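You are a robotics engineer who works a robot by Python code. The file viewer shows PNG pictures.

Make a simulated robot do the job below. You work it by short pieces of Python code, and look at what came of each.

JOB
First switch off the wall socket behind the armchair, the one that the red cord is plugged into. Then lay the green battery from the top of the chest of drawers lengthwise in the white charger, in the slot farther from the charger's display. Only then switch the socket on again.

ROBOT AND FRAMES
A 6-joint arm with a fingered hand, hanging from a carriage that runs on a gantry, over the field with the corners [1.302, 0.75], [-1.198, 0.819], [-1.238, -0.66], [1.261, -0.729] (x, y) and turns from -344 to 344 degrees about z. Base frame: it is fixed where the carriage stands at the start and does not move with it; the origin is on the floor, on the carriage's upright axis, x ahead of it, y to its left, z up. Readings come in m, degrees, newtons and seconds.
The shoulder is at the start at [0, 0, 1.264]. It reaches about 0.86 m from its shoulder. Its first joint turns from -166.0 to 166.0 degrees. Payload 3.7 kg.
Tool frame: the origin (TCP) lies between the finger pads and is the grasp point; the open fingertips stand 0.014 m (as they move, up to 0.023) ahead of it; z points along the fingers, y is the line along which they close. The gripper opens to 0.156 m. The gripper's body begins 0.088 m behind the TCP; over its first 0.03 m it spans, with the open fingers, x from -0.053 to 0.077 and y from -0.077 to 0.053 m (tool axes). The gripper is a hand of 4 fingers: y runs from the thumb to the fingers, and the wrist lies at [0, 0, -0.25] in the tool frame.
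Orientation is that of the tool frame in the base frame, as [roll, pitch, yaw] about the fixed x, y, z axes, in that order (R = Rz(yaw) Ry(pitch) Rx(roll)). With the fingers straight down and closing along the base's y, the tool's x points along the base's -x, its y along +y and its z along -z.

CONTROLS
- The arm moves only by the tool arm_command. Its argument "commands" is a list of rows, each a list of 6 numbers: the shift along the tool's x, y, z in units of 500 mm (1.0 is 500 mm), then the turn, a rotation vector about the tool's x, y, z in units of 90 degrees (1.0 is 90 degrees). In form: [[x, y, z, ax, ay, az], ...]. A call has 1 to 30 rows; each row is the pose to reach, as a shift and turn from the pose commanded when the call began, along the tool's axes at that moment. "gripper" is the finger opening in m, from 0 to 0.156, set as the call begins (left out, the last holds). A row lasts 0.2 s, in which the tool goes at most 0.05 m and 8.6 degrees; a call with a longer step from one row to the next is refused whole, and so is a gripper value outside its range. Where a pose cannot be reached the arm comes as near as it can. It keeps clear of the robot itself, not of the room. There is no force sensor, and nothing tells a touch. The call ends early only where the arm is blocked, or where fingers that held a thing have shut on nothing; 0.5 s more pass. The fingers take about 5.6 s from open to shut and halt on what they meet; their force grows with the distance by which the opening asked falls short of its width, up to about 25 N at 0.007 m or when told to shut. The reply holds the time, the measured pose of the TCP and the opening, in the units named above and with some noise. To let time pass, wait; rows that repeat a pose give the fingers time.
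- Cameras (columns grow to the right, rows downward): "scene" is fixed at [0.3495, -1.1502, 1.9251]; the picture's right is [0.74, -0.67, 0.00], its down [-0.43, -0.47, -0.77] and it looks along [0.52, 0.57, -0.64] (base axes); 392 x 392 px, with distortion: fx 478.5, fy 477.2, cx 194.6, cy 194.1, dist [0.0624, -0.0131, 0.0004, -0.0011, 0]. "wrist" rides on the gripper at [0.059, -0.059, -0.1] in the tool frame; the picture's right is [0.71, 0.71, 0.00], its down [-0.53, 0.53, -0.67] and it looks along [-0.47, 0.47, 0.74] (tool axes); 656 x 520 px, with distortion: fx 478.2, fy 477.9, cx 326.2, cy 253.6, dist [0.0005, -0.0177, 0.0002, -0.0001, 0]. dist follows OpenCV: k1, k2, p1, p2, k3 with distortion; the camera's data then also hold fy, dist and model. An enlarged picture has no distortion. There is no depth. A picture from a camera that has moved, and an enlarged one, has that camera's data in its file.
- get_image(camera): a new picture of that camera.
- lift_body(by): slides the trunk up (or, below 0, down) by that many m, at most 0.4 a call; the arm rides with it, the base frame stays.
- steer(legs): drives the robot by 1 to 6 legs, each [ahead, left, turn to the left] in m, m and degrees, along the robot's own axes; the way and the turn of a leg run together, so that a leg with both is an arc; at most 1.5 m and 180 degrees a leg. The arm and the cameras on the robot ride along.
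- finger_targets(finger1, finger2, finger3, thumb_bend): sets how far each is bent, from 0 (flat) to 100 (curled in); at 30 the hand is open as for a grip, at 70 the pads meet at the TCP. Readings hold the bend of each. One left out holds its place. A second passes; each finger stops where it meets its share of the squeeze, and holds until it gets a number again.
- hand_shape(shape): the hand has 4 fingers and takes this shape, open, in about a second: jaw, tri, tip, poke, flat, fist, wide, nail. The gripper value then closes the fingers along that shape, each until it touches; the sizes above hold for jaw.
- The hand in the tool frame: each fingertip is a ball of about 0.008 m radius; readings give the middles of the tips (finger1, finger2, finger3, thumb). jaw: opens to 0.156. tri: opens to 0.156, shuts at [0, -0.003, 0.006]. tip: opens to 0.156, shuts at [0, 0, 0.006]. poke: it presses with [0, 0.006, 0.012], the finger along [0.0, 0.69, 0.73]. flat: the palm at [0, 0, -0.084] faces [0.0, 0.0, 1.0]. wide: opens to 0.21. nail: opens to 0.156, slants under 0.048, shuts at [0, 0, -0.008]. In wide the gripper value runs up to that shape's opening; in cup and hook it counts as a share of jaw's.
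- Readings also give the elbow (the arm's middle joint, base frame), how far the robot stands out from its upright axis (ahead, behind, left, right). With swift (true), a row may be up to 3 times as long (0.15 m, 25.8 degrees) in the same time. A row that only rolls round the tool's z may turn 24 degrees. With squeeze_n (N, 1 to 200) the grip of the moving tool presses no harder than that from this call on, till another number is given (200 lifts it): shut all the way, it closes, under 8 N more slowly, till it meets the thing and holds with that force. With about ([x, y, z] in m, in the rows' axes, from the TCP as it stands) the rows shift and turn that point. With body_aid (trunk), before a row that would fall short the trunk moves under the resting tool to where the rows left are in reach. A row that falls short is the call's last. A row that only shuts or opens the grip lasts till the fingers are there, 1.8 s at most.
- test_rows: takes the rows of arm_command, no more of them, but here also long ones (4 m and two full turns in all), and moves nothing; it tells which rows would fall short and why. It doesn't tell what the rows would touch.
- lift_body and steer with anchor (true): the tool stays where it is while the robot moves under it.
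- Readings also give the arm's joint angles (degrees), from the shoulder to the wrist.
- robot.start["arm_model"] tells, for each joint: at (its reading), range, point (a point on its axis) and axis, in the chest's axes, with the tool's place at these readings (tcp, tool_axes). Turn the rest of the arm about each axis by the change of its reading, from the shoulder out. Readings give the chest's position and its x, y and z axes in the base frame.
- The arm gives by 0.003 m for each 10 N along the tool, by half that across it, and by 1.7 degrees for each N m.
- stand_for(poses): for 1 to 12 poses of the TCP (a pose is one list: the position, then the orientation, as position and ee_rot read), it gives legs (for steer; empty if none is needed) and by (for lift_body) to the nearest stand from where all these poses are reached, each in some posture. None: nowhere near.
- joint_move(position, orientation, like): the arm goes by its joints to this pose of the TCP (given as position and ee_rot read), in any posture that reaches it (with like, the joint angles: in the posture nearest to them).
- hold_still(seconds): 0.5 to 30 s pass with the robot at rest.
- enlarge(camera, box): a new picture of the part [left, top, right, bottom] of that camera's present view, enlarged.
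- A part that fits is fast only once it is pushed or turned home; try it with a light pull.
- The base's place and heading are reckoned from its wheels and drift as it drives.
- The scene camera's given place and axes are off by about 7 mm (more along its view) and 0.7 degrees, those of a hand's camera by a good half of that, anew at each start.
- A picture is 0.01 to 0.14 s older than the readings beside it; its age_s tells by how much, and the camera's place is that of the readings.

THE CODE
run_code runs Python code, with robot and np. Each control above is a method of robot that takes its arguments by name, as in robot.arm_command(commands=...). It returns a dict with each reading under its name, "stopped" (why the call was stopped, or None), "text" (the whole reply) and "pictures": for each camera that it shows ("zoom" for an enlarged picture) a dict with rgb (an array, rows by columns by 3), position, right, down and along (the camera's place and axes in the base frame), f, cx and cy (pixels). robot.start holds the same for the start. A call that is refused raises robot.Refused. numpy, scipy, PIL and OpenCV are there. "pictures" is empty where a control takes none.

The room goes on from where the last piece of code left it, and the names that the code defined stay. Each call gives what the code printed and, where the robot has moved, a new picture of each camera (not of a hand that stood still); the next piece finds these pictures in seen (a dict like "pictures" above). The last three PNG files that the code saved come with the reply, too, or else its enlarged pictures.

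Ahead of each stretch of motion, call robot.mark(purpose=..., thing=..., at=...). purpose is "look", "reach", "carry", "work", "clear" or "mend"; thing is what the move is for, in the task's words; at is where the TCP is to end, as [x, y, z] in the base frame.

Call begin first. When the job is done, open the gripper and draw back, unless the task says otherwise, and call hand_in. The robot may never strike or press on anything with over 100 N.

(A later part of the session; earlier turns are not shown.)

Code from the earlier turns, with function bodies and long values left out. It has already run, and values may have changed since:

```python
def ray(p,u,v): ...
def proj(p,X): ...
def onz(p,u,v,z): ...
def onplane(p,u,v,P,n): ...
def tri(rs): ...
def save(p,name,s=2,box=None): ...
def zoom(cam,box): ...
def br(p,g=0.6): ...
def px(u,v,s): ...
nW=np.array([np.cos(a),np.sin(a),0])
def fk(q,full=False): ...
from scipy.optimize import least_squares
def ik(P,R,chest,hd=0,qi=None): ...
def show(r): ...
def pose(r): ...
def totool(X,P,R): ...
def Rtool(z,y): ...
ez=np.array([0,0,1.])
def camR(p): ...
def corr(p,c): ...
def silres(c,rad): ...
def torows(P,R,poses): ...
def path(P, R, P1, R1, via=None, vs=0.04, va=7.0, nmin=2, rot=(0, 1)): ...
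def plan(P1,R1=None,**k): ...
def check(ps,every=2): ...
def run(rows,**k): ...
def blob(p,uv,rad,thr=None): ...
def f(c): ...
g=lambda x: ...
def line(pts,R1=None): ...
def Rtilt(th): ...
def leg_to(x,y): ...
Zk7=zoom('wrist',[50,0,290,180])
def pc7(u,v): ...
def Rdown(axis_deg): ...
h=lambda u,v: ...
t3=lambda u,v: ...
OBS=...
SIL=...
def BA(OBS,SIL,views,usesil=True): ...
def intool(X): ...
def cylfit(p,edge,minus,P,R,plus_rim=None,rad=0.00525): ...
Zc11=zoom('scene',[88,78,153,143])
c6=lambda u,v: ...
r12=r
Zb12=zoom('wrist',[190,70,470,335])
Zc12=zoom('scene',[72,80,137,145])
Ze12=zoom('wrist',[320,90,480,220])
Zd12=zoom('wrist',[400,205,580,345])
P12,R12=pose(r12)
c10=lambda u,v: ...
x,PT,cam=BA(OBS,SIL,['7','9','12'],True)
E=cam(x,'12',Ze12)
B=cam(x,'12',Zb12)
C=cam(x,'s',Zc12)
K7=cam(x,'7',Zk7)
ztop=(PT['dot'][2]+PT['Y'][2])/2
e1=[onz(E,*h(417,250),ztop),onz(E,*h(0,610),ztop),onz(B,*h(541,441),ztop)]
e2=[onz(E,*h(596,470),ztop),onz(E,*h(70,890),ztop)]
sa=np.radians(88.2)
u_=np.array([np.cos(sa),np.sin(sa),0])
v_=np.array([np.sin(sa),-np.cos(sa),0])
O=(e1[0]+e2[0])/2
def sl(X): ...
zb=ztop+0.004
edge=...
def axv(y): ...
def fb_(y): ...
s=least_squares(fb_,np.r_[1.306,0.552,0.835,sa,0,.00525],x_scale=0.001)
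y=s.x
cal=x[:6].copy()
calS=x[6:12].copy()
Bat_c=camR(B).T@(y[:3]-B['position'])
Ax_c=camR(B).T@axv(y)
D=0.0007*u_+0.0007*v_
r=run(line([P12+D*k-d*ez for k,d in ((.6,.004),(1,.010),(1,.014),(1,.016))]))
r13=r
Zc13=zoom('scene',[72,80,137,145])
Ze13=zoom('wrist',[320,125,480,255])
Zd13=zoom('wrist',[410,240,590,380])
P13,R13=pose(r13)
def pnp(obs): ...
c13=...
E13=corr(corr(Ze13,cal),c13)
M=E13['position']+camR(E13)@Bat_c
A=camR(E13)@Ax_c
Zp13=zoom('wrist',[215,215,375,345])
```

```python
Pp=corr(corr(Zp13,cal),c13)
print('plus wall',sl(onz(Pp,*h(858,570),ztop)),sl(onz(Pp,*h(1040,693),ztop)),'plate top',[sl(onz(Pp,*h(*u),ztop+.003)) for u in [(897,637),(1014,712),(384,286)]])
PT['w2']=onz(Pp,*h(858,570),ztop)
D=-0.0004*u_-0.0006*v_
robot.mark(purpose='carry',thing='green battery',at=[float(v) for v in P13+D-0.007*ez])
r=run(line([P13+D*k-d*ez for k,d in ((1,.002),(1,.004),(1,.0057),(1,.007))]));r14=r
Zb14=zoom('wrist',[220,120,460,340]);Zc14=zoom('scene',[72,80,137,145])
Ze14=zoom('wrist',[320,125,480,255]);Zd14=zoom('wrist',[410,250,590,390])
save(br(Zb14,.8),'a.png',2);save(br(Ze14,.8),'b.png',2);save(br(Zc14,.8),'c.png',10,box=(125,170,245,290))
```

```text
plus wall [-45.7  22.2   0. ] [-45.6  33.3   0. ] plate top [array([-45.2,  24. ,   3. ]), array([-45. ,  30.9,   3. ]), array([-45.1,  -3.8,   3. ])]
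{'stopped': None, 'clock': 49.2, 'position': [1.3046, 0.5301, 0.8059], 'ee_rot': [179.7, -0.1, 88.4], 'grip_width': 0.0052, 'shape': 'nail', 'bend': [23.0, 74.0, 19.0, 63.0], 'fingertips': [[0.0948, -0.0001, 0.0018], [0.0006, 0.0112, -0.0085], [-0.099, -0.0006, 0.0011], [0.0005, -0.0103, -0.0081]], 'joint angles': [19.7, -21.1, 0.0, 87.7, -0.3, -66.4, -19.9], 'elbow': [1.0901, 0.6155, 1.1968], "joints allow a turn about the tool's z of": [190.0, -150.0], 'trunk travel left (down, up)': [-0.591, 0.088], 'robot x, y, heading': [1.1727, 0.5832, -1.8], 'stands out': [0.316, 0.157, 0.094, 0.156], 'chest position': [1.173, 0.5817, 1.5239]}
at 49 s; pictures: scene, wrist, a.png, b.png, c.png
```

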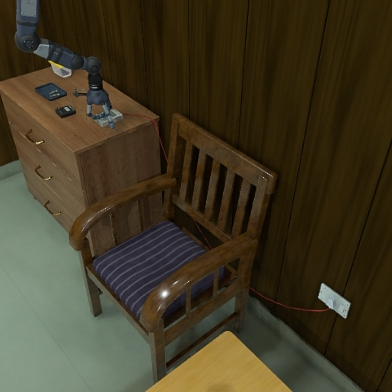

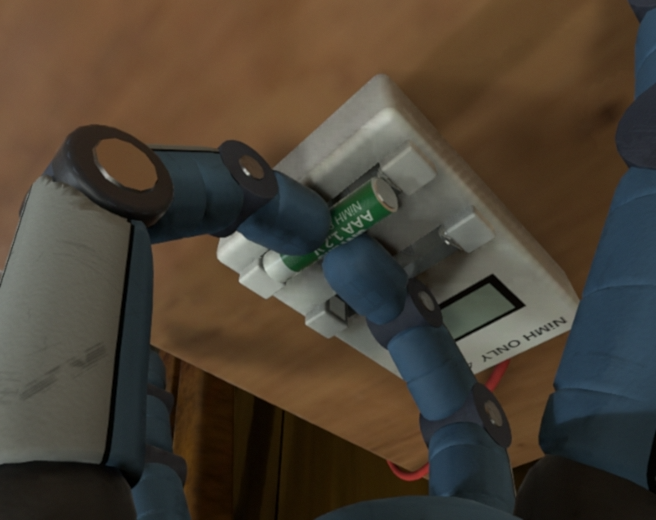

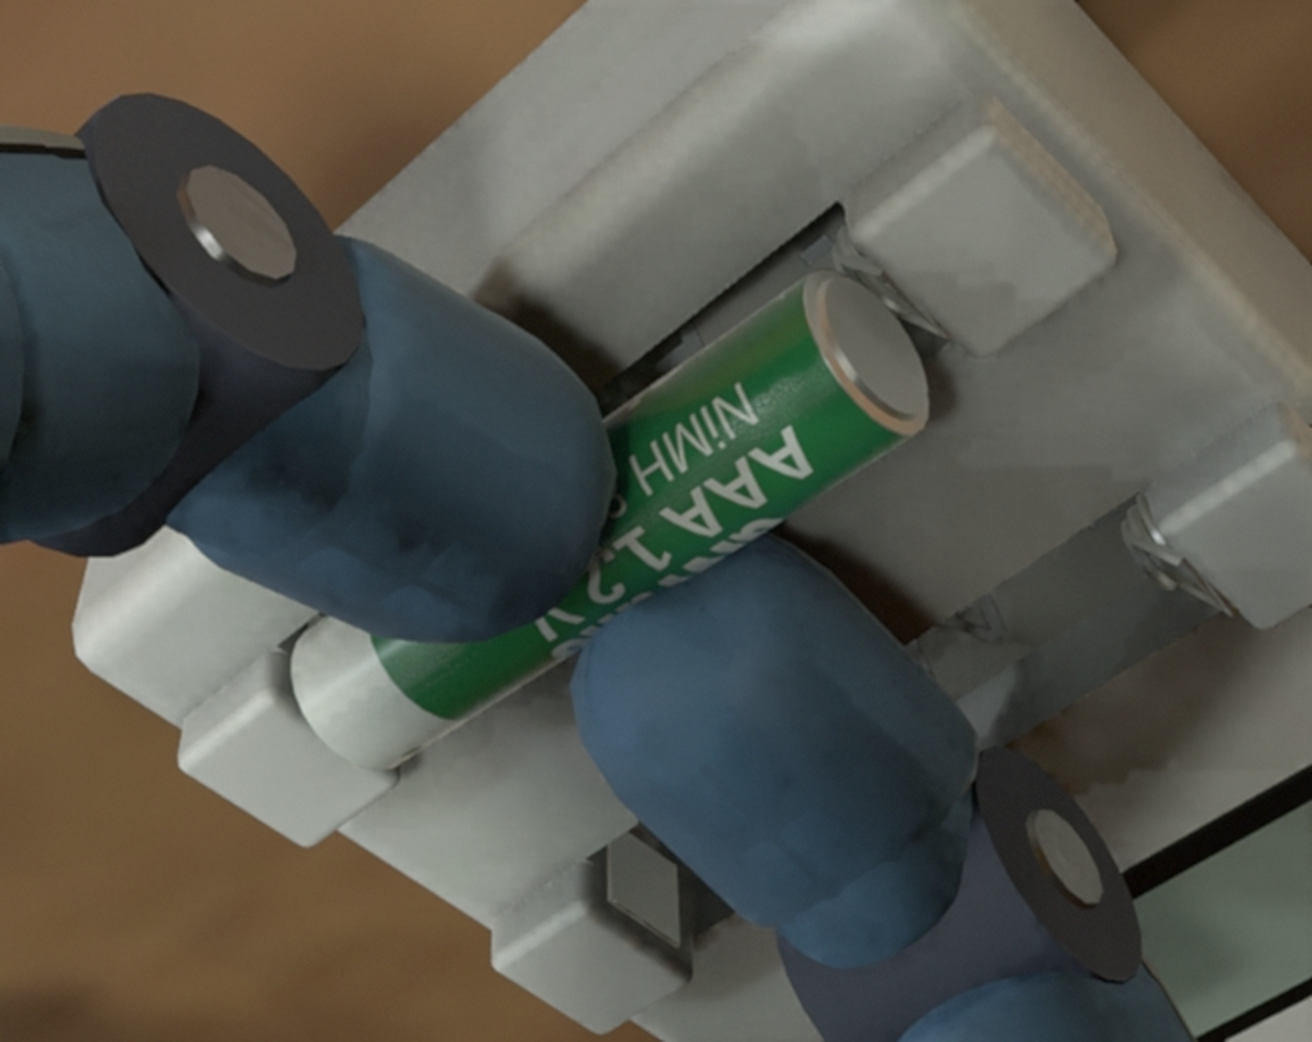

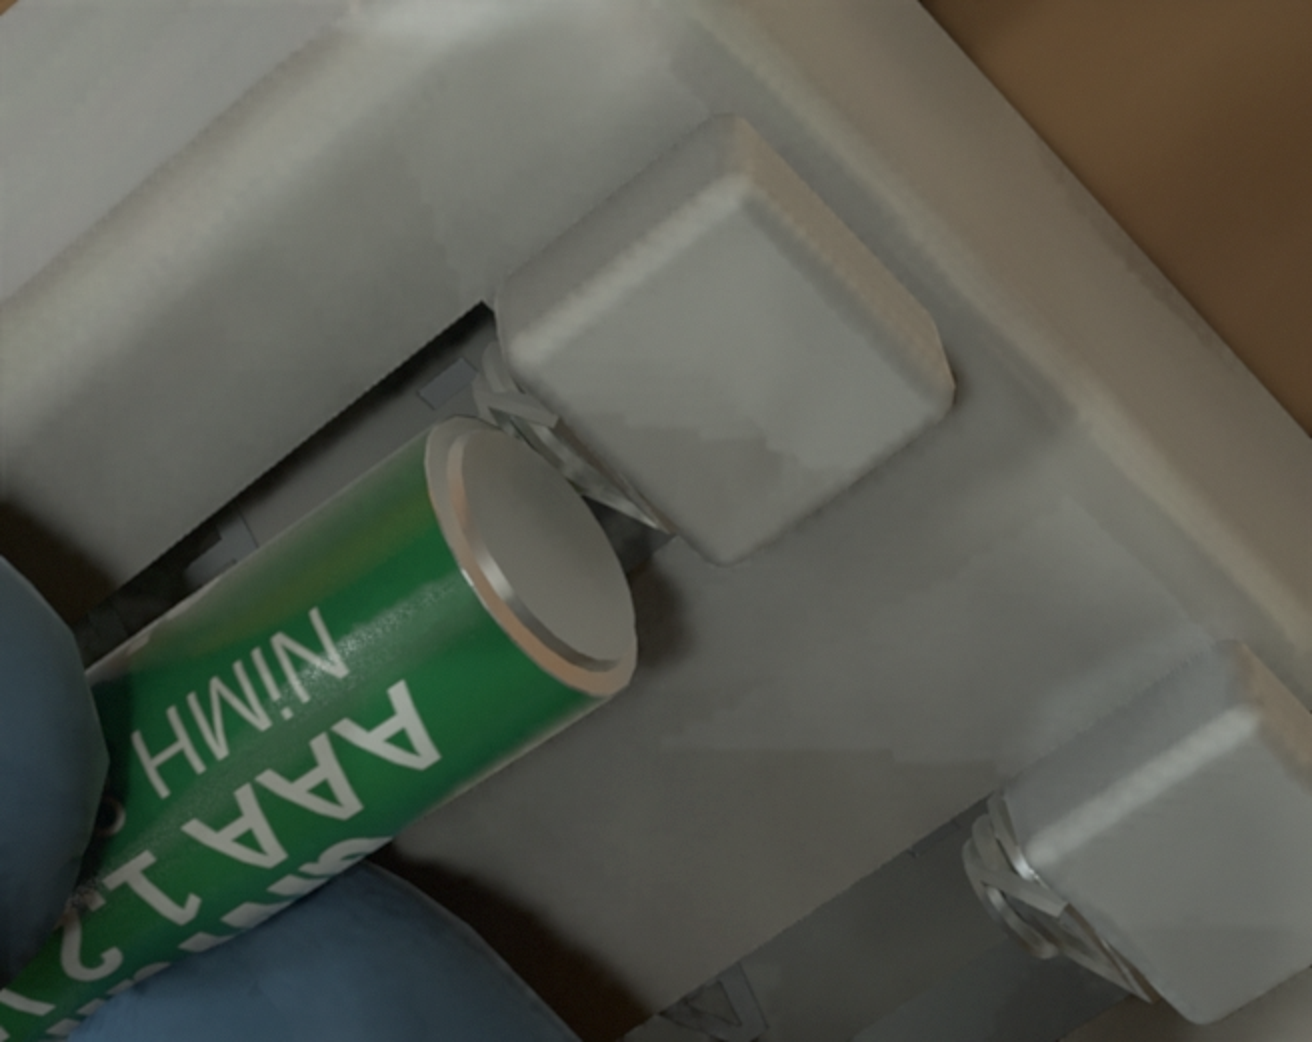

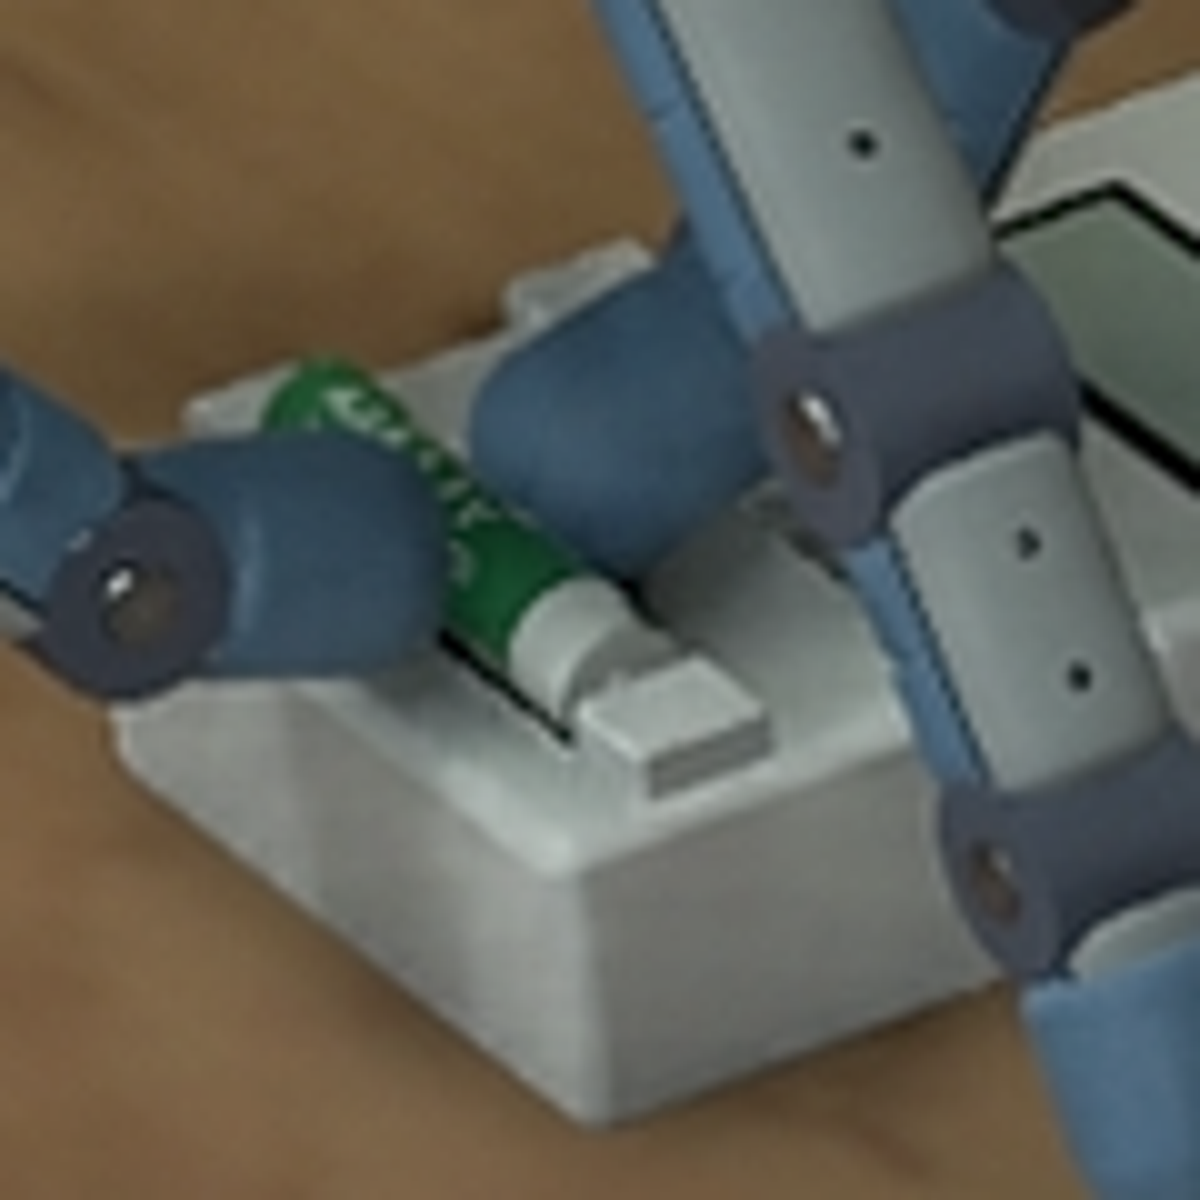

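```python
P14,R14=pose(r14)
robot.mark(purpose='clear',thing='green battery',at=[float(v) for v in P14+0.014*ez])
r=run([[0,0,0,0,0,0]]+[[0,0,-d/.5,0,0,0] for d in (0.0005,0.002,0.006,0.011,0.014)],gripper=0.017);r15=r
Zb15=zoom('wrist',[220,100,460,320]);Zc15=zoom('scene',[72,80,137,145])
Zd15=zoom('wrist',[410,230,590,370])
save(br(Zb15,.8),'a.png',2);save(br(Zd15,.8),'b.png',2);save(br(Zc15,.8),'c.png',10,box=(125,170,245,290))
```

```text
{'stopped': None, 'clock': 51.6, 'position': [1.3046, 0.531, 0.8209], 'ee_rot': [179.8, 0.0, 88.4], 'grip_width': 0.0167, 'shape': 'nail', 'bend': [4.0, 71.0, 3.0, 60.0], 'fingertips': [[0.1138, -0.0002, -0.011], [0.0001, 0.0162, -0.0083], [-0.1149, 0.0, -0.0111], [-0.0003, -0.0164, -0.008]], 'joint angles': [19.7, -22.3, 0.0, 91.7, -0.3, -69.3, -19.8], 'elbow': [1.0855, 0.6143, 1.198], "joints allow a turn about the tool's z of": [190.0, -150.0], 'trunk travel left (down, up)': [-0.591, 0.088], 'robot x, y, heading': [1.1727, 0.5832, -1.8], 'stands out': [0.316, 0.162, 0.094, 0.172], 'chest position': [1.173, 0.5817, 1.5239]}
at 52 s; pictures: scene, wrist, a.png, b.png, c.png
```

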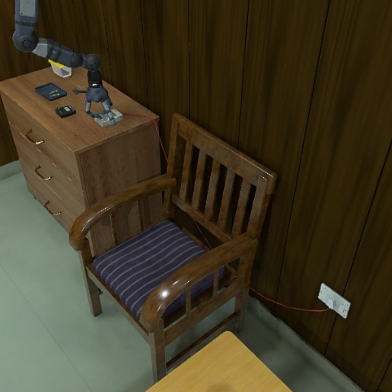

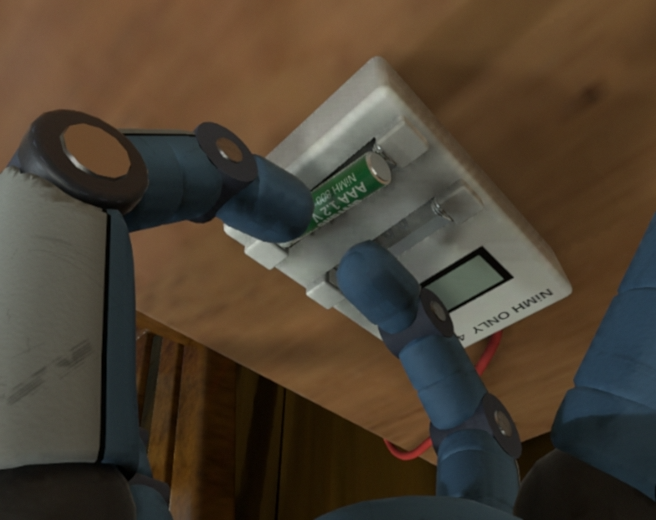

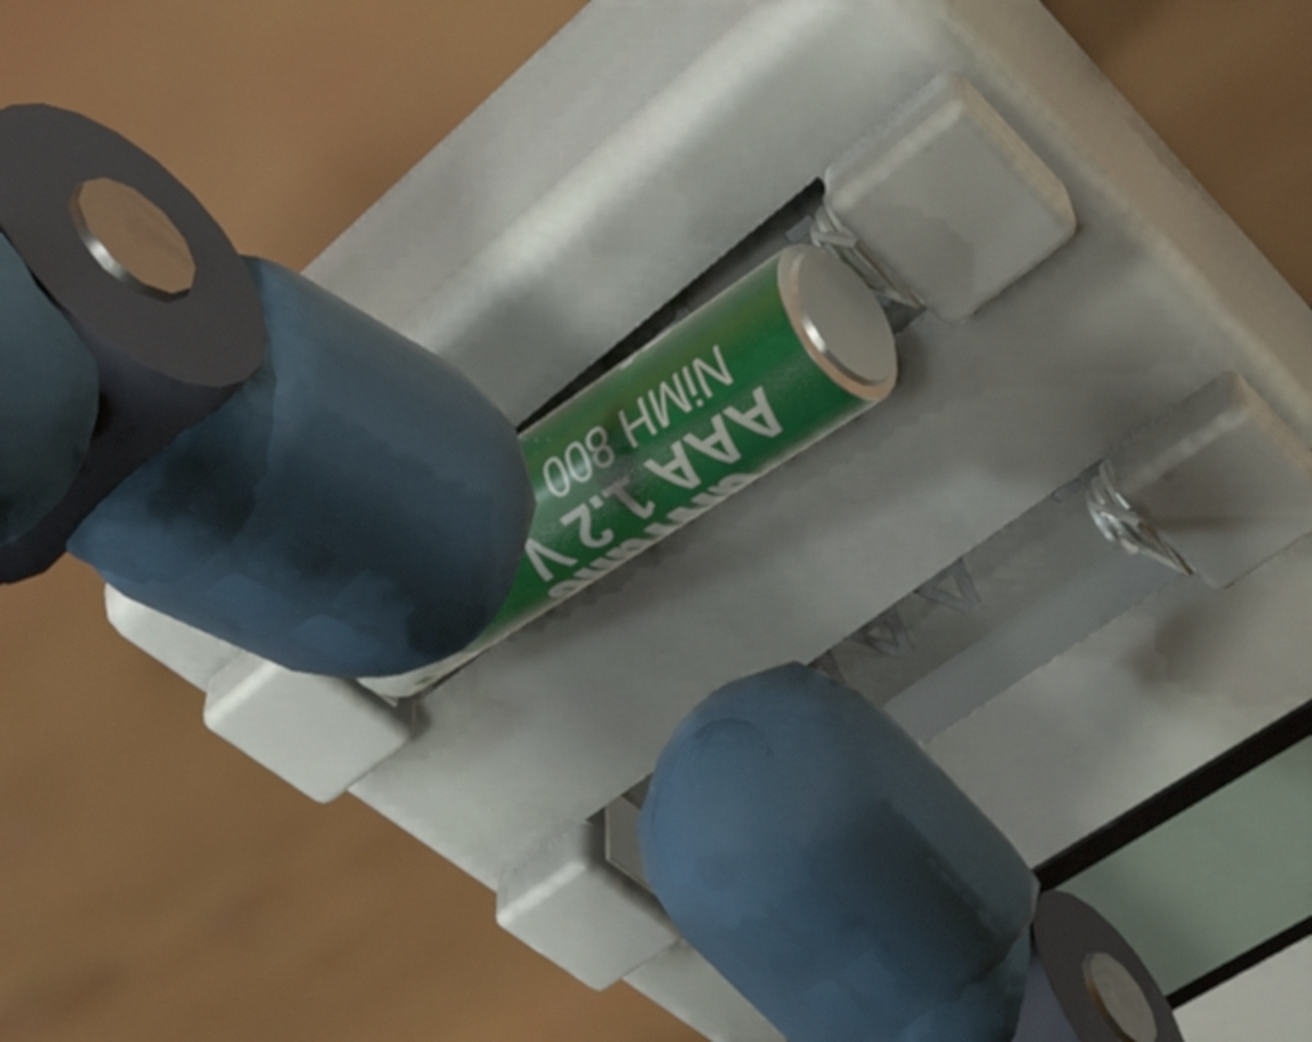

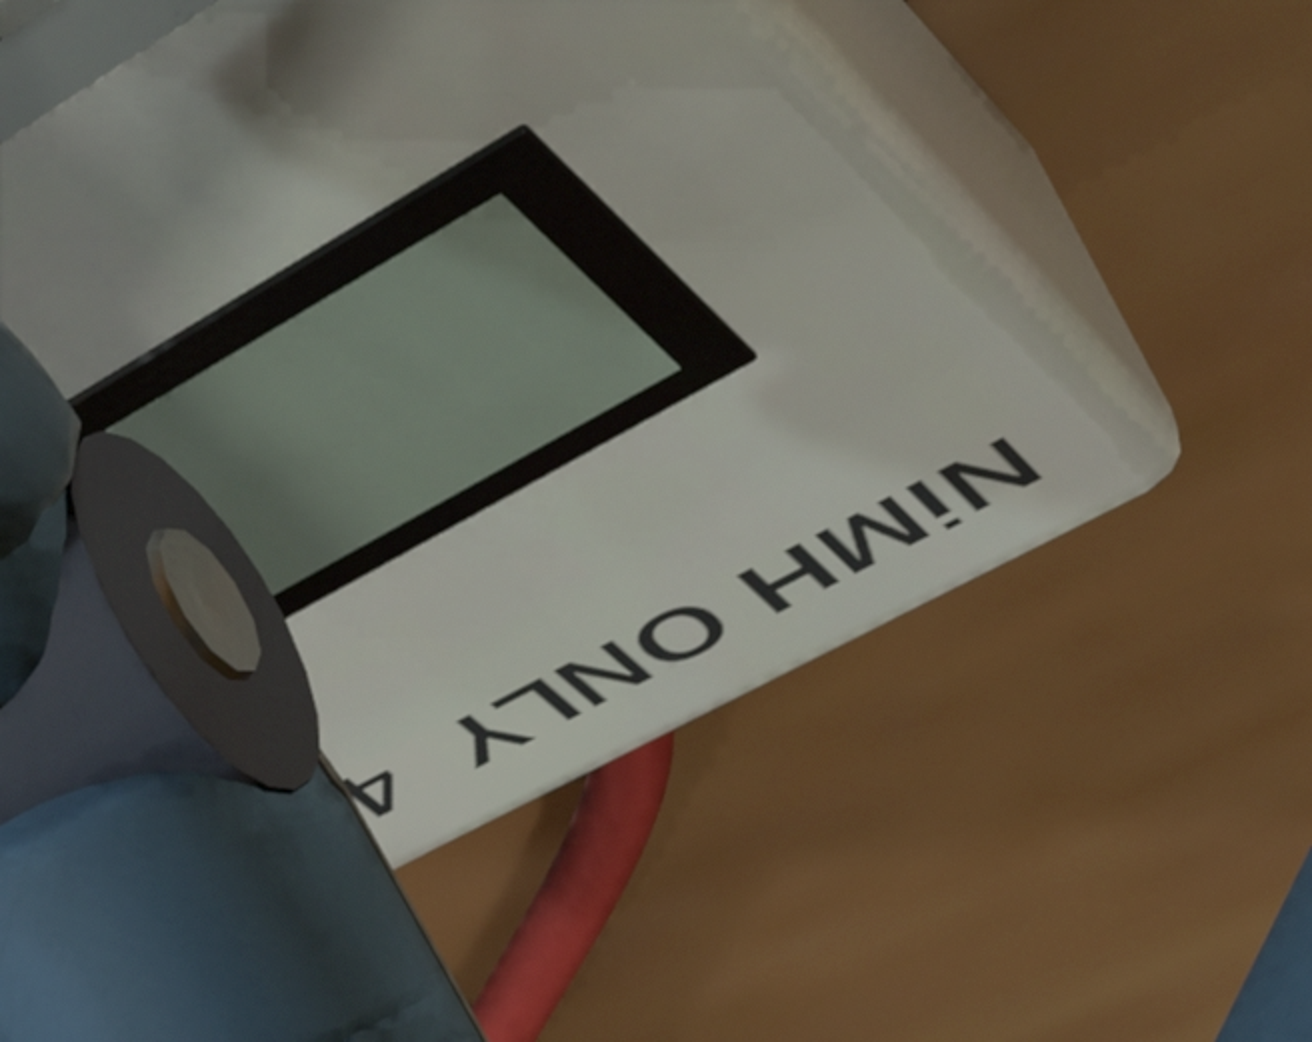

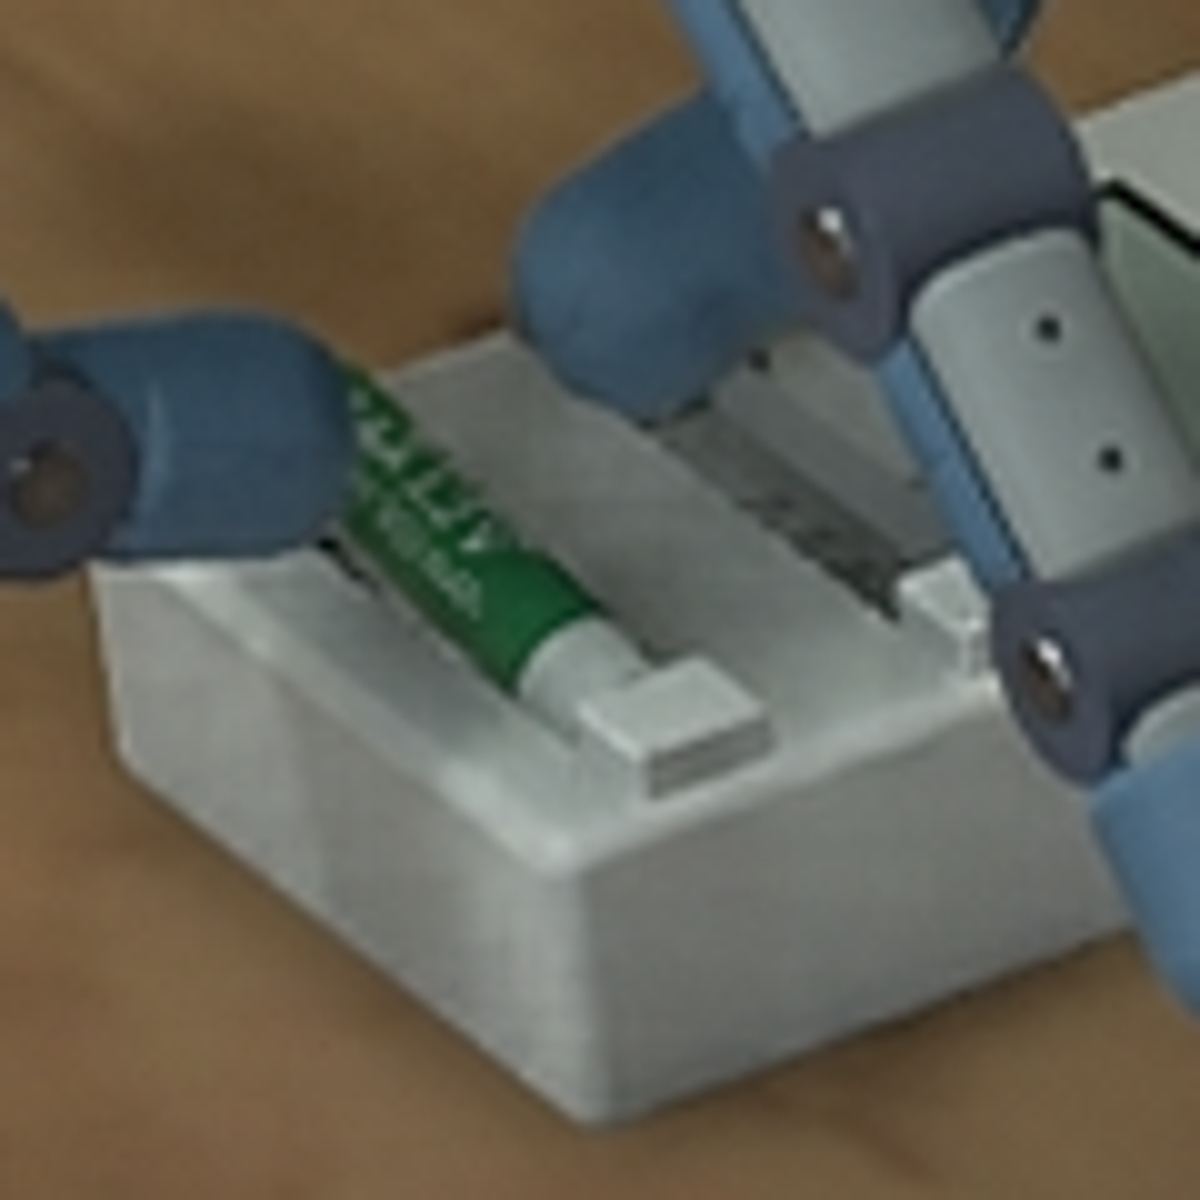

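```python
P15,R15=pose(r15)
def pnp(obs,rs=1.0):
    def f(c): return np.r_[np.concatenate([(proj(corr(corr(p,cal),c),PT[n])[0]-uv)/p['f']/0.0005 for n,p,uv in obs]),c[:3]/.003,c[3:]/np.radians(rs)]
    s=least_squares(f,np.zeros(6),x_scale=.001);print('pnp',s.x[:3],np.degrees(s.x[3:]),s.fun.round(1));return s.x
c15=pnp([('dA',Zd15,h(525,124)),('dB',Zd15,h(757,355)),('iA',Zd15,h(501,193)),('iB',Zd15,h(682,369)),('dot',Zd15,h(952,523)),('Y',Zd15,h(462,718)),('e1',Zb15,h(820,178)),('w2',Zb15,h(585,820))],0.5)
Bn=corr(Zb15,cal);Bc=corr(Bn,c15)
def inchg(X): return camR(Bc)@camR(Bn).T@(X-Bn['position'])+Bc['position']
f2=P15+R15@np.array([0,0.0163,-0.0082])
print('tcp',sl(inchg(P15)),'f2',sl(inchg(f2)),'reading',sl(f2))
print('minus on v=0',sl(onplane(Bc,*h(846,316),O,v_)))
Mm,Aa,res=cylfit(Bc,[h(*u) for u in [(778,252),(650,342),(520,433),(880,403),(700,511),(480,644)]],h(846,316),np.zeros(3),np.stack([u_,v_,-ez],1))
Rm=np.stack([u_,v_,-ez],1);print(sl(Rm@Mm),Aa,res)
```

```text
pnp [-0.0023 -0.0001  0.0022] [-0.0579  0.4569 -0.5618] [-0.4  1.4  0.2  0.3 -0.1  0.3 -0.1 -0.5 -0.4  0.5  0.6 -1.5 -0.4 -1.2
  0.8  0.7 -0.8 -0.   0.7 -0.1  0.9 -1.1]
tcp [-24.   -1.   11.6] f2 [-23.8  15.3  19.8] reading [-22.   15.1  21.5]
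minus on v=0 [-2.8  0.   4.7]
[-2.3 -0.7  5.9] [ 0.9525 -0.0755 -0.2949] [-0.0703 -0.2073 -0.1483  0.5915  0.0282 -0.2026 -1.4969]
at 52 s; pictures: none, as the robot has not moved
```

```python
D=0.0125*u_-0.0153*v_
pts=[P15+D*k+d*ez for k,d in ((.35,.001),(.8,.001),(1,0),(1,-.003),(1,-.006),(1,-.0085),(1,-.0105),(1,-.012))]
robot.mark(purpose='work',thing='green battery (press home in the slot)',at=[float(v) for v in pts[-1]])
r=run(line(pts),squeeze_n=200);r16=r
Zb16=zoom('wrist',[230,140,470,360]);Zc16=zoom('scene',[72,80,137,145])
save(br(Zb16,.8),'a.png',2);save(br(Zc16,.8),'c.png',10,box=(115,170,235,290))
```

```text
{'stopped': None, 'clock': 53.5, 'position': [1.2908, 0.5446, 0.8091], 'ee_rot': [179.7, -0.1, 88.5], 'grip_width': 0.0168, 'shape': 'nail', 'bend': [4.0, 71.0, 3.0, 60.0], 'fingertips': [[0.1138, -0.0002, -0.011], [0.0001, 0.0162, -0.0083], [-0.1149, 0.0, -0.0111], [-0.0003, -0.0164, -0.008]], 'joint angles': [16.6, -24.0, 0.0, 89.9, -0.2, -65.8, -16.8], 'elbow': [1.0721, 0.6165, 1.1994], "joints allow a turn about the tool's z of": [190.0, -150.0], 'trunk travel left (down, up)': [-0.591, 0.088], 'robot x, y, heading': [1.1727, 0.5832, -1.8], 'stands out': [0.316, 0.173, 0.094, 0.16], 'chest position': [1.173, 0.5817, 1.5239]}
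at 54 s; pictures: scene, wrist, a.png, c.png
```

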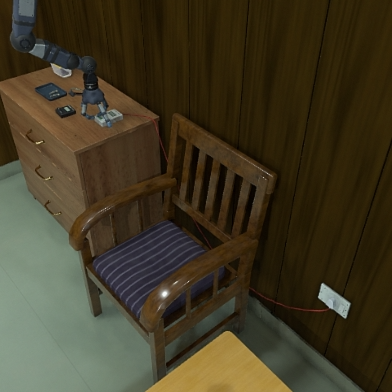

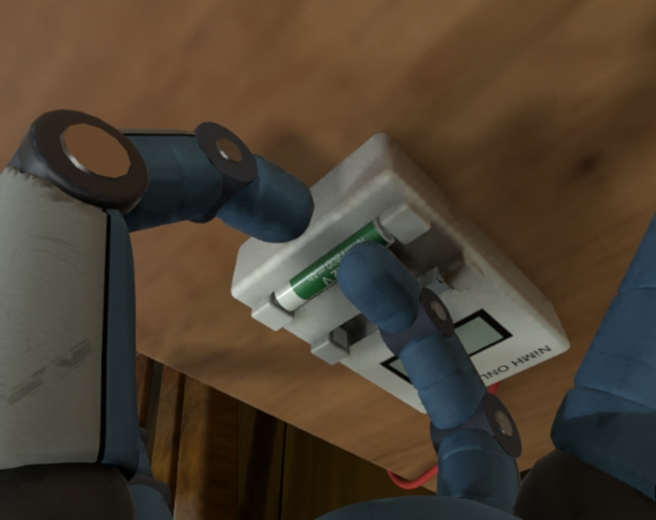

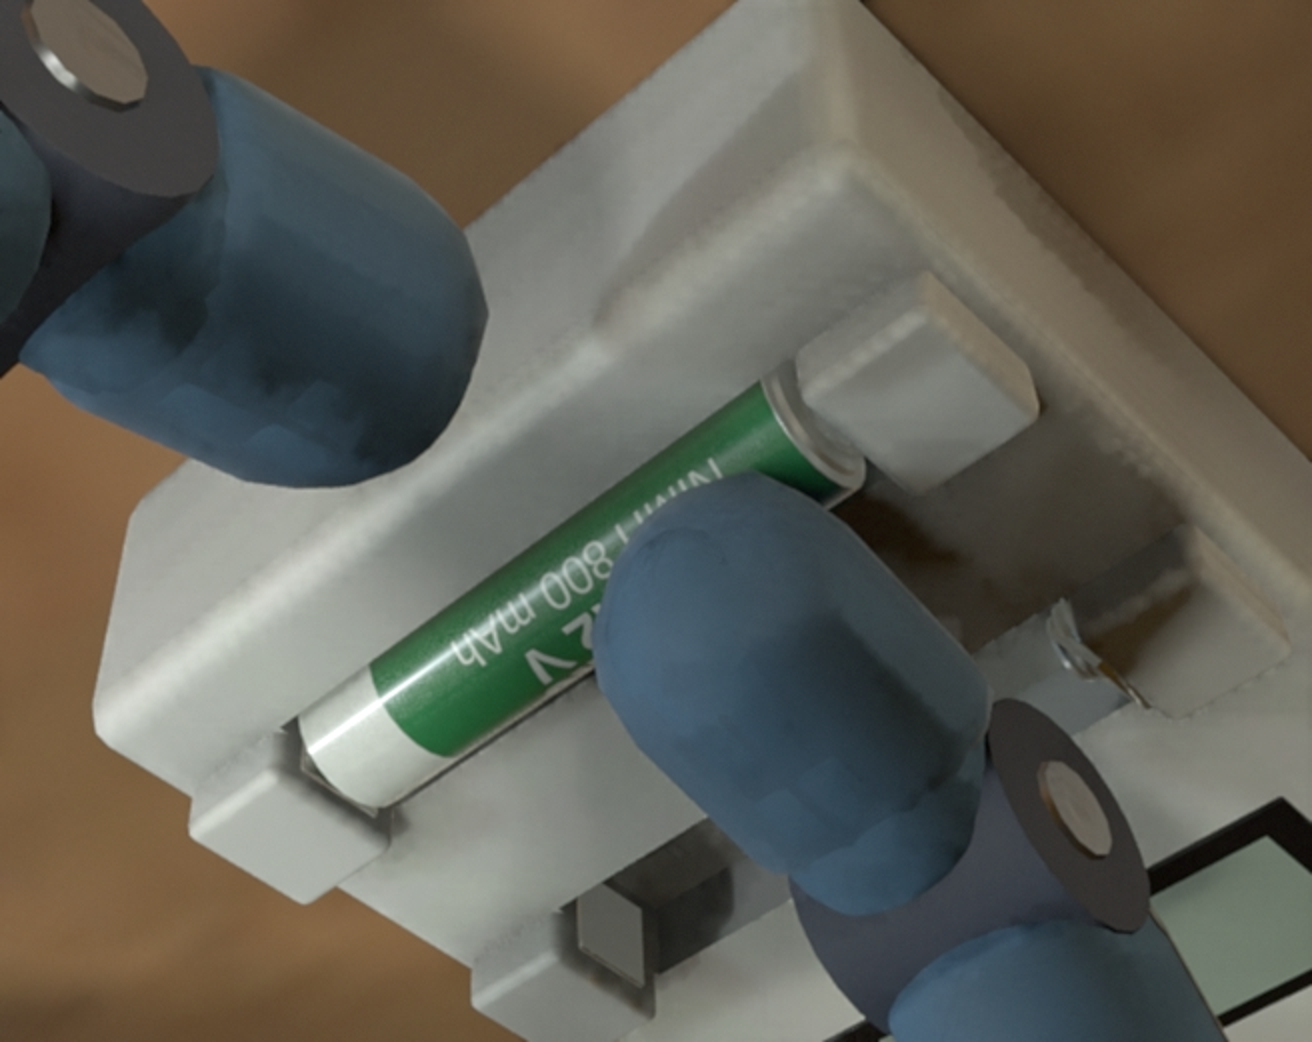

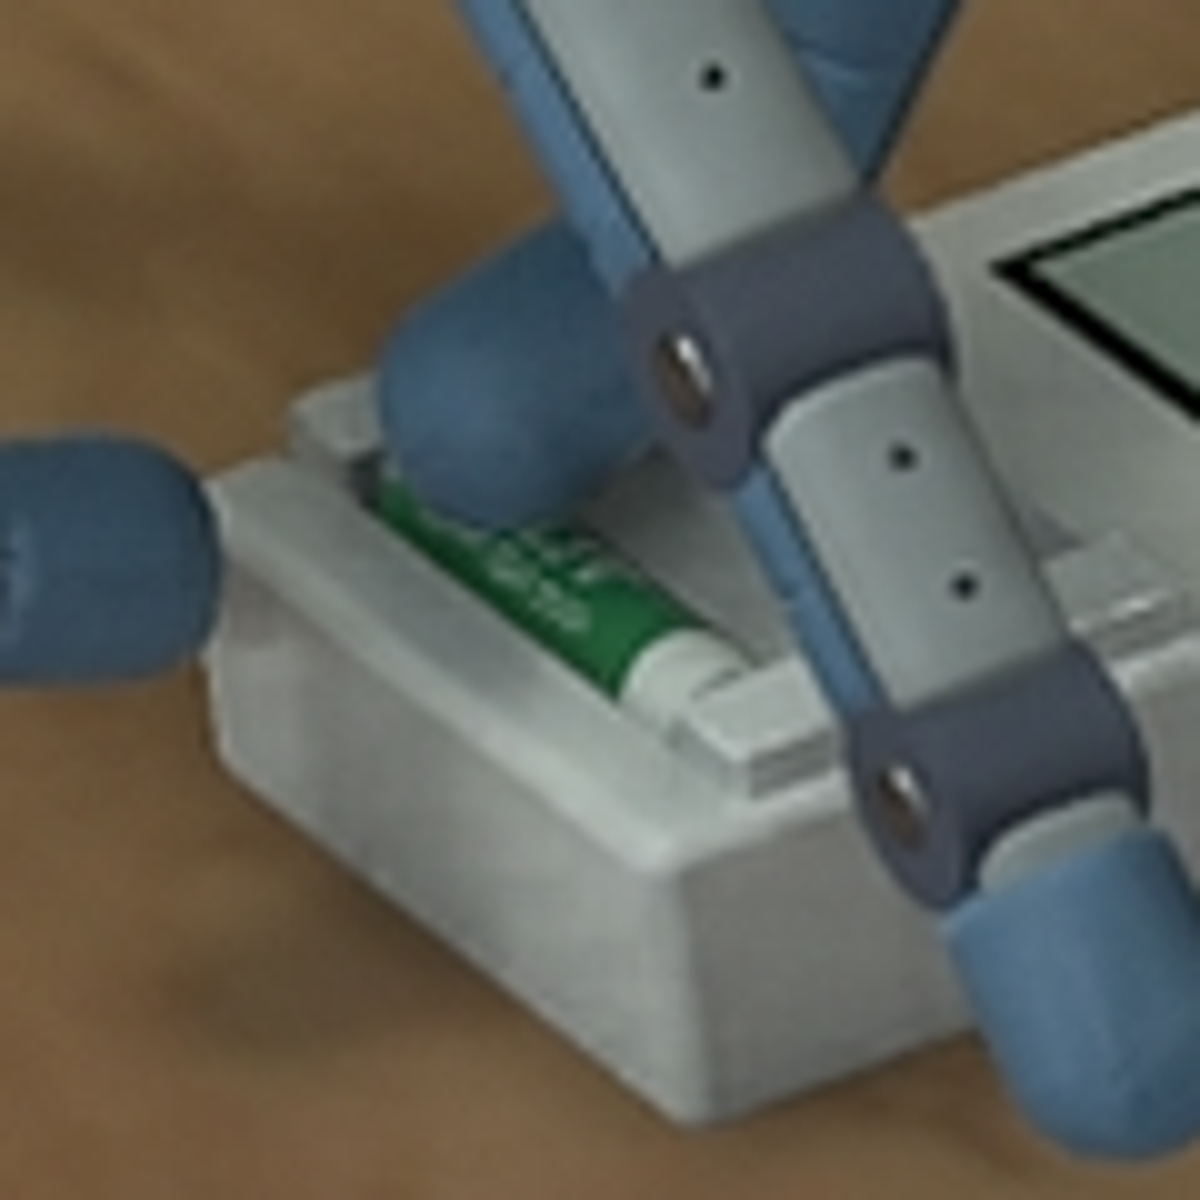

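```python
Zd16=zoom('wrist',[410,280,590,420]);Ze16=zoom('wrist',[335,190,445,278])
save(br(Zd16,.8),'a.png',2);save(br(Ze16,.8),'b.png',2)
```

```text
at 54 s; pictures: a.png, b.png
```

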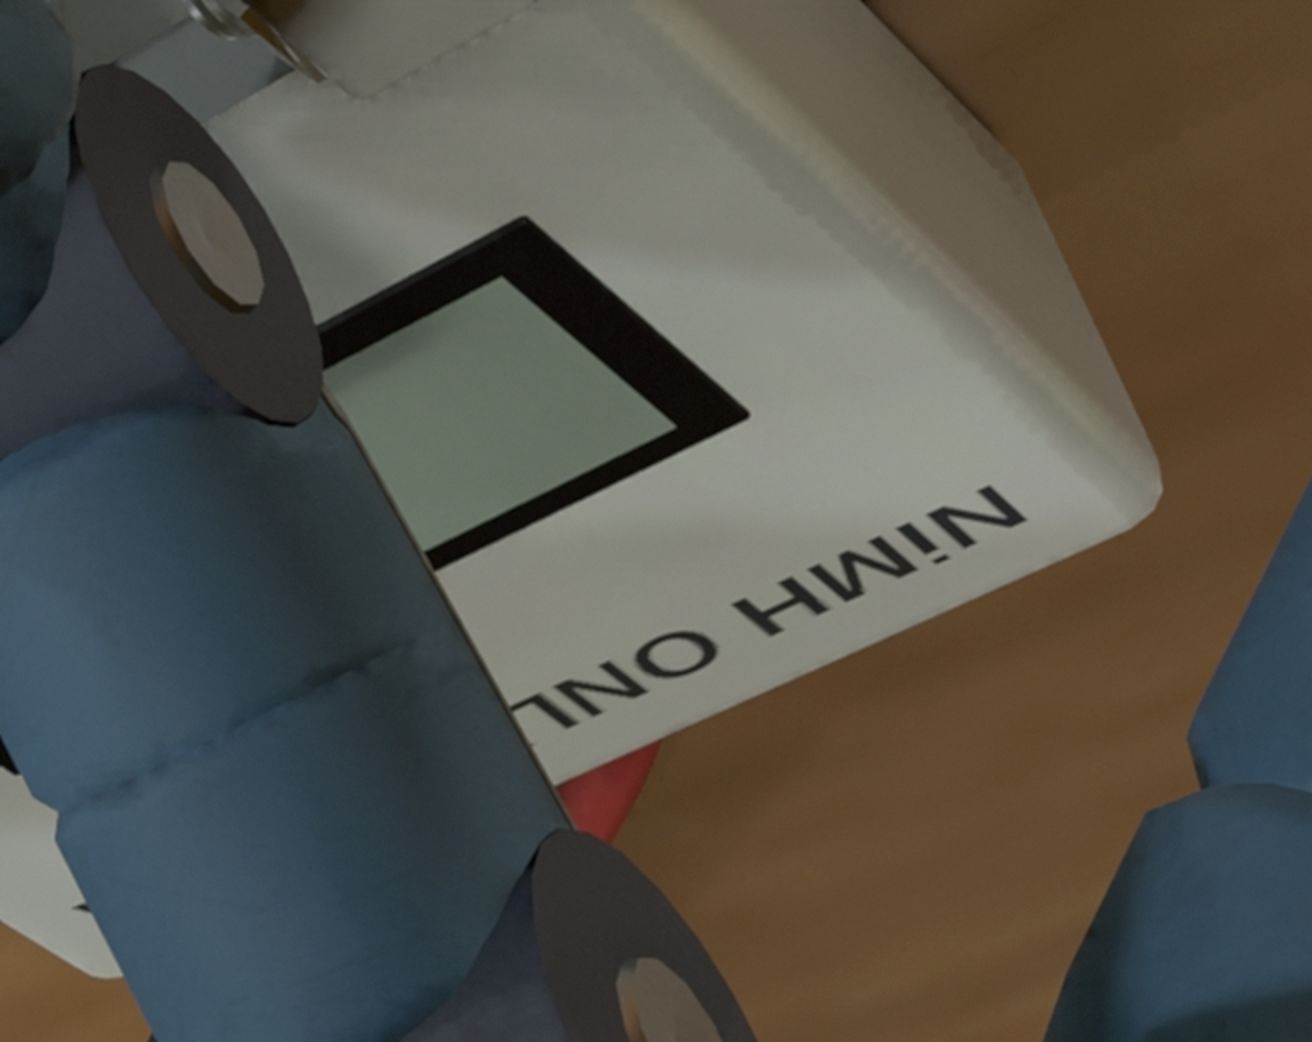

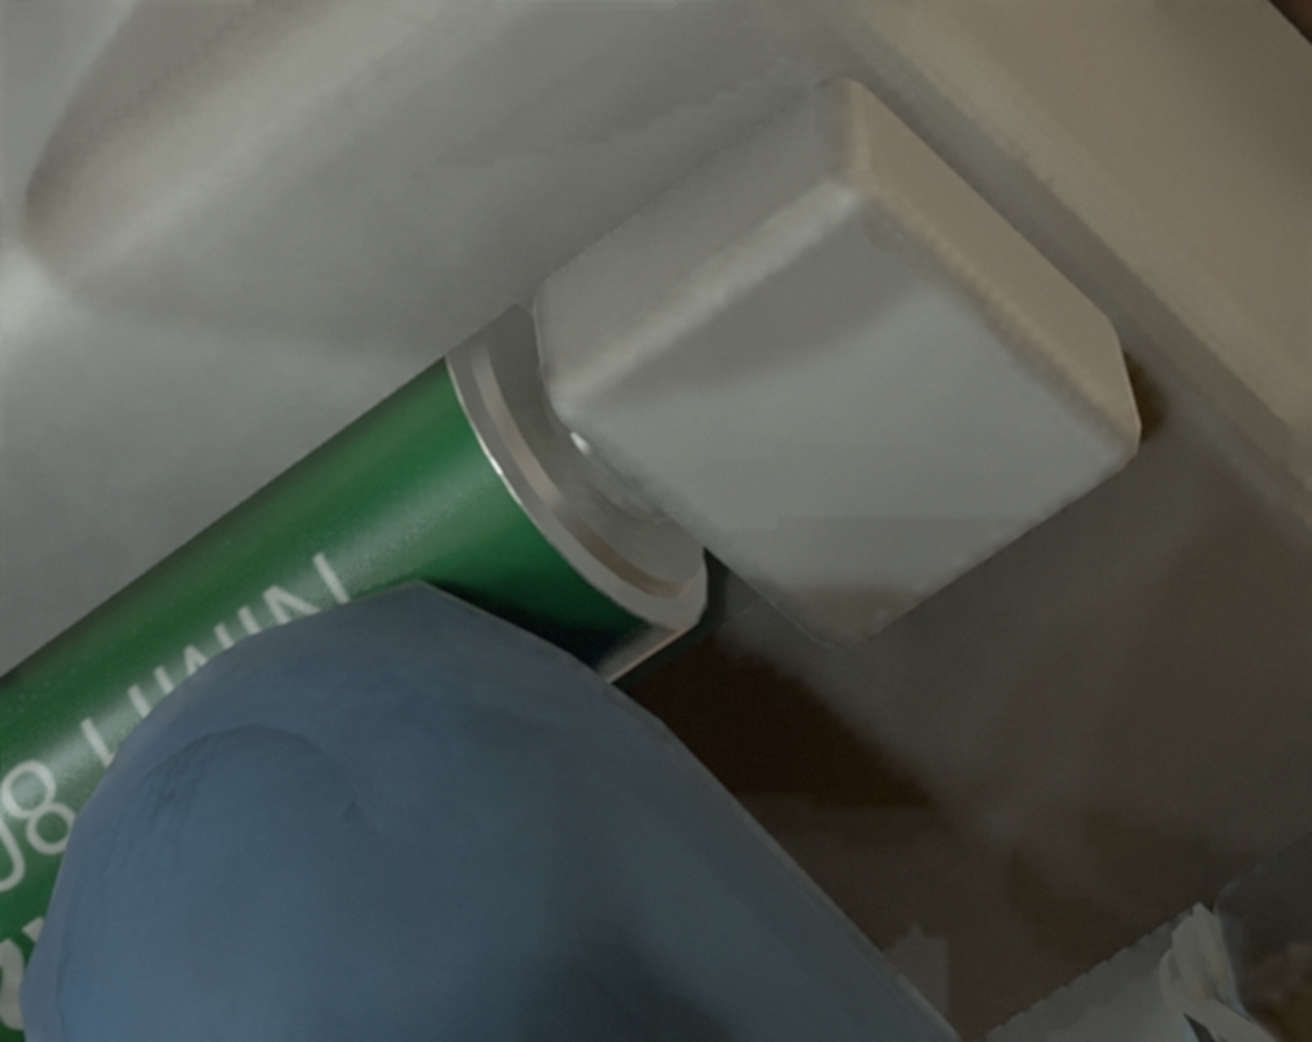

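```python
P16,R16=pose(r16)
c16=pnp([('dA',Zd16,h(525,215)),('dB',Zd16,h(750,414)),('iA',Zd16,h(502,277)),('iB',Zd16,h(678,427)),('dot',Zd16,h(940,559)),('e1',Ze16,h(518,303)),('w2',Zb16,h(558,909))],0.5)
Bn=corr(Zb16,cal);Bc=corr(Bn,c16);Ec=corr(corr(Ze16,cal),c16)
def axis_z(p,uv):
    o,d=ray(p,*uv);n=np.cross(d,u_);n/=np.linalg.norm(n)
    if n[2]<0:n=-n
    z=((o-O)@n-0.0052)/n[2]
    X=onplane(p,*uv,O+0.004*v_,v_)
    return round(z*1000,2),sl(X)[0]
print([axis_z(Bc,h(*u)) for u in [(400,797),(460,757),(590,668)]],[axis_z(Ec,h(*u)) for u in [(611,683),(690,628)]])
print('f2',sl(inchg(P16+R16@np.array([0,0.0163,-0.0082]))))
ch=np.array(r16['chest position'])
tg=ch+0.20*nW+np.array([0,0,-0.53])
for th in (20,45):
    ps,rows=plan(tg,Rtilt(th),via=[P16+0.10*ez],rot=(0.15,1),va=7.5);check(ps,2);print(robot.test_rows(commands=rows)['text'])
```

```text
pnp [-0.0035  0.0003  0.0025] [-0.0901  0.4221 -0.6483] [-0.3  0.8  0.6 -0.2 -0.2 -0.8 -0.3 -0.5  0.1  0.6 -0.1  0.1  0.2  0.1
 -1.2  0.1  0.8 -0.2  0.8 -1.3]
[(np.float64(-1.89), np.float64(-43.7)), (np.float64(-1.84), np.float64(-37.6)), (np.float64(-1.93), np.float64(-25.2))] [(np.float64(-1.71), np.float64(-4.8)), (np.float64(-1.76), np.float64(-2.2))]
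f2 [-11.9   0.5   8.1]
0 [1.291 0.545 0.823] [ 16. -25.   0.  94.  -0. -69. -16.] 0.0 el [1.07 0.62 1.2 ] wr [1.29 0.54 1.07]
2 [1.297 0.547 0.863] [ 33. -33.   0. 106. -13. -63. -21.] 0.0 el [1.04 0.67 1.22] wr [1.25 0.55 1.11]
4 [1.308 0.551 0.896] [-60. -47.   0. 111.  32. -46.  33.] 0.0 el [1.06 0.39 1.27] wr [1.2  0.55 1.12]
6 [1.323 0.557 0.929] [-19. -49.   0. 111.  13. -24.  10.] 0.0 el [0.95 0.51 1.27] wr [1.16 0.56 1.12]
8 [1.344 0.565 0.961] [ -8. -50.   0. 108.   6.  -4.   4.] 0.0 el [0.94 0.56 1.28] wr [1.14 0.57 1.11]
10 [1.368 0.574 0.988] [ -1. -48.   0. 102.   1.  14.   1.] 0.0 el [0.94 0.58 1.27] wr [1.14 0.58 1.08]
11 [1.373 0.576 0.994] [ -0. -47.   0. 100.  -0.  17.  -0.] 0.0 el [0.95 0.59 1.27] wr [1.14 0.58 1.08]
would fall short: row 5, 6, 7, 8, 9, 10, 11, 12 (row 5: the arm can't take that pose from this posture; short by 0.015 m and 6.0 degrees; another posture of the arm reaches the last pose; with body_aid the robot looks for a place from which the rows are in reach)
fingertips at the last pose, as now bent (base frame): [[1.366, 0.69, 0.997], [1.371, 0.576, 1.011], [1.359, 0.462, 0.997], [1.36, 0.576, 0.981]]
0 [1.291 0.545 0.822] [ 16. -25.   0.  94.  -0. -68. -16.] 0.0 el [1.07 0.62 1.2 ] wr [1.29 0.54 1.07]
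2 [1.3   0.548 0.873] [ 29. -33.   0. 109. -12. -66. -18.] 0.0 el [1.04 0.66 1.22] wr [1.26 0.55 1.12]
4 [1.319 0.555 0.921] [ 78. -41.   0. 117. -48. -61. -33.] 0.0085 el [1.14 0.78 1.25] wr [1.23 0.56 1.15]
6 [1.35  0.567 0.968] [-18. -47.   0. 123.  14. -39.   6.] 0.0 el [0.96 0.52 1.27] wr [1.2  0.57 1.17]
8 [1.373 0.576 0.994] [ -0. -47.   0. 124.  -0. -31.  -0.] 0.0 el [0.95 0.59 1.27] wr [1.2  0.58 1.17]
would fall short: row 5, 6, 7, 8, 9 (row 5: the arm can't take that pose from this posture; short by 0.014 m and 4.0 degrees; another posture of the arm reaches the last pose; with body_aid the robot looks for a place from which the rows are in reach)
fingertips at the last pose, as now bent (base frame): [[1.369, 0.69, 1.001], [1.379, 0.576, 1.01], [1.362, 0.462, 1.001], [1.356, 0.577, 0.988]]
at 54 s; pictures: scene, wrist
```

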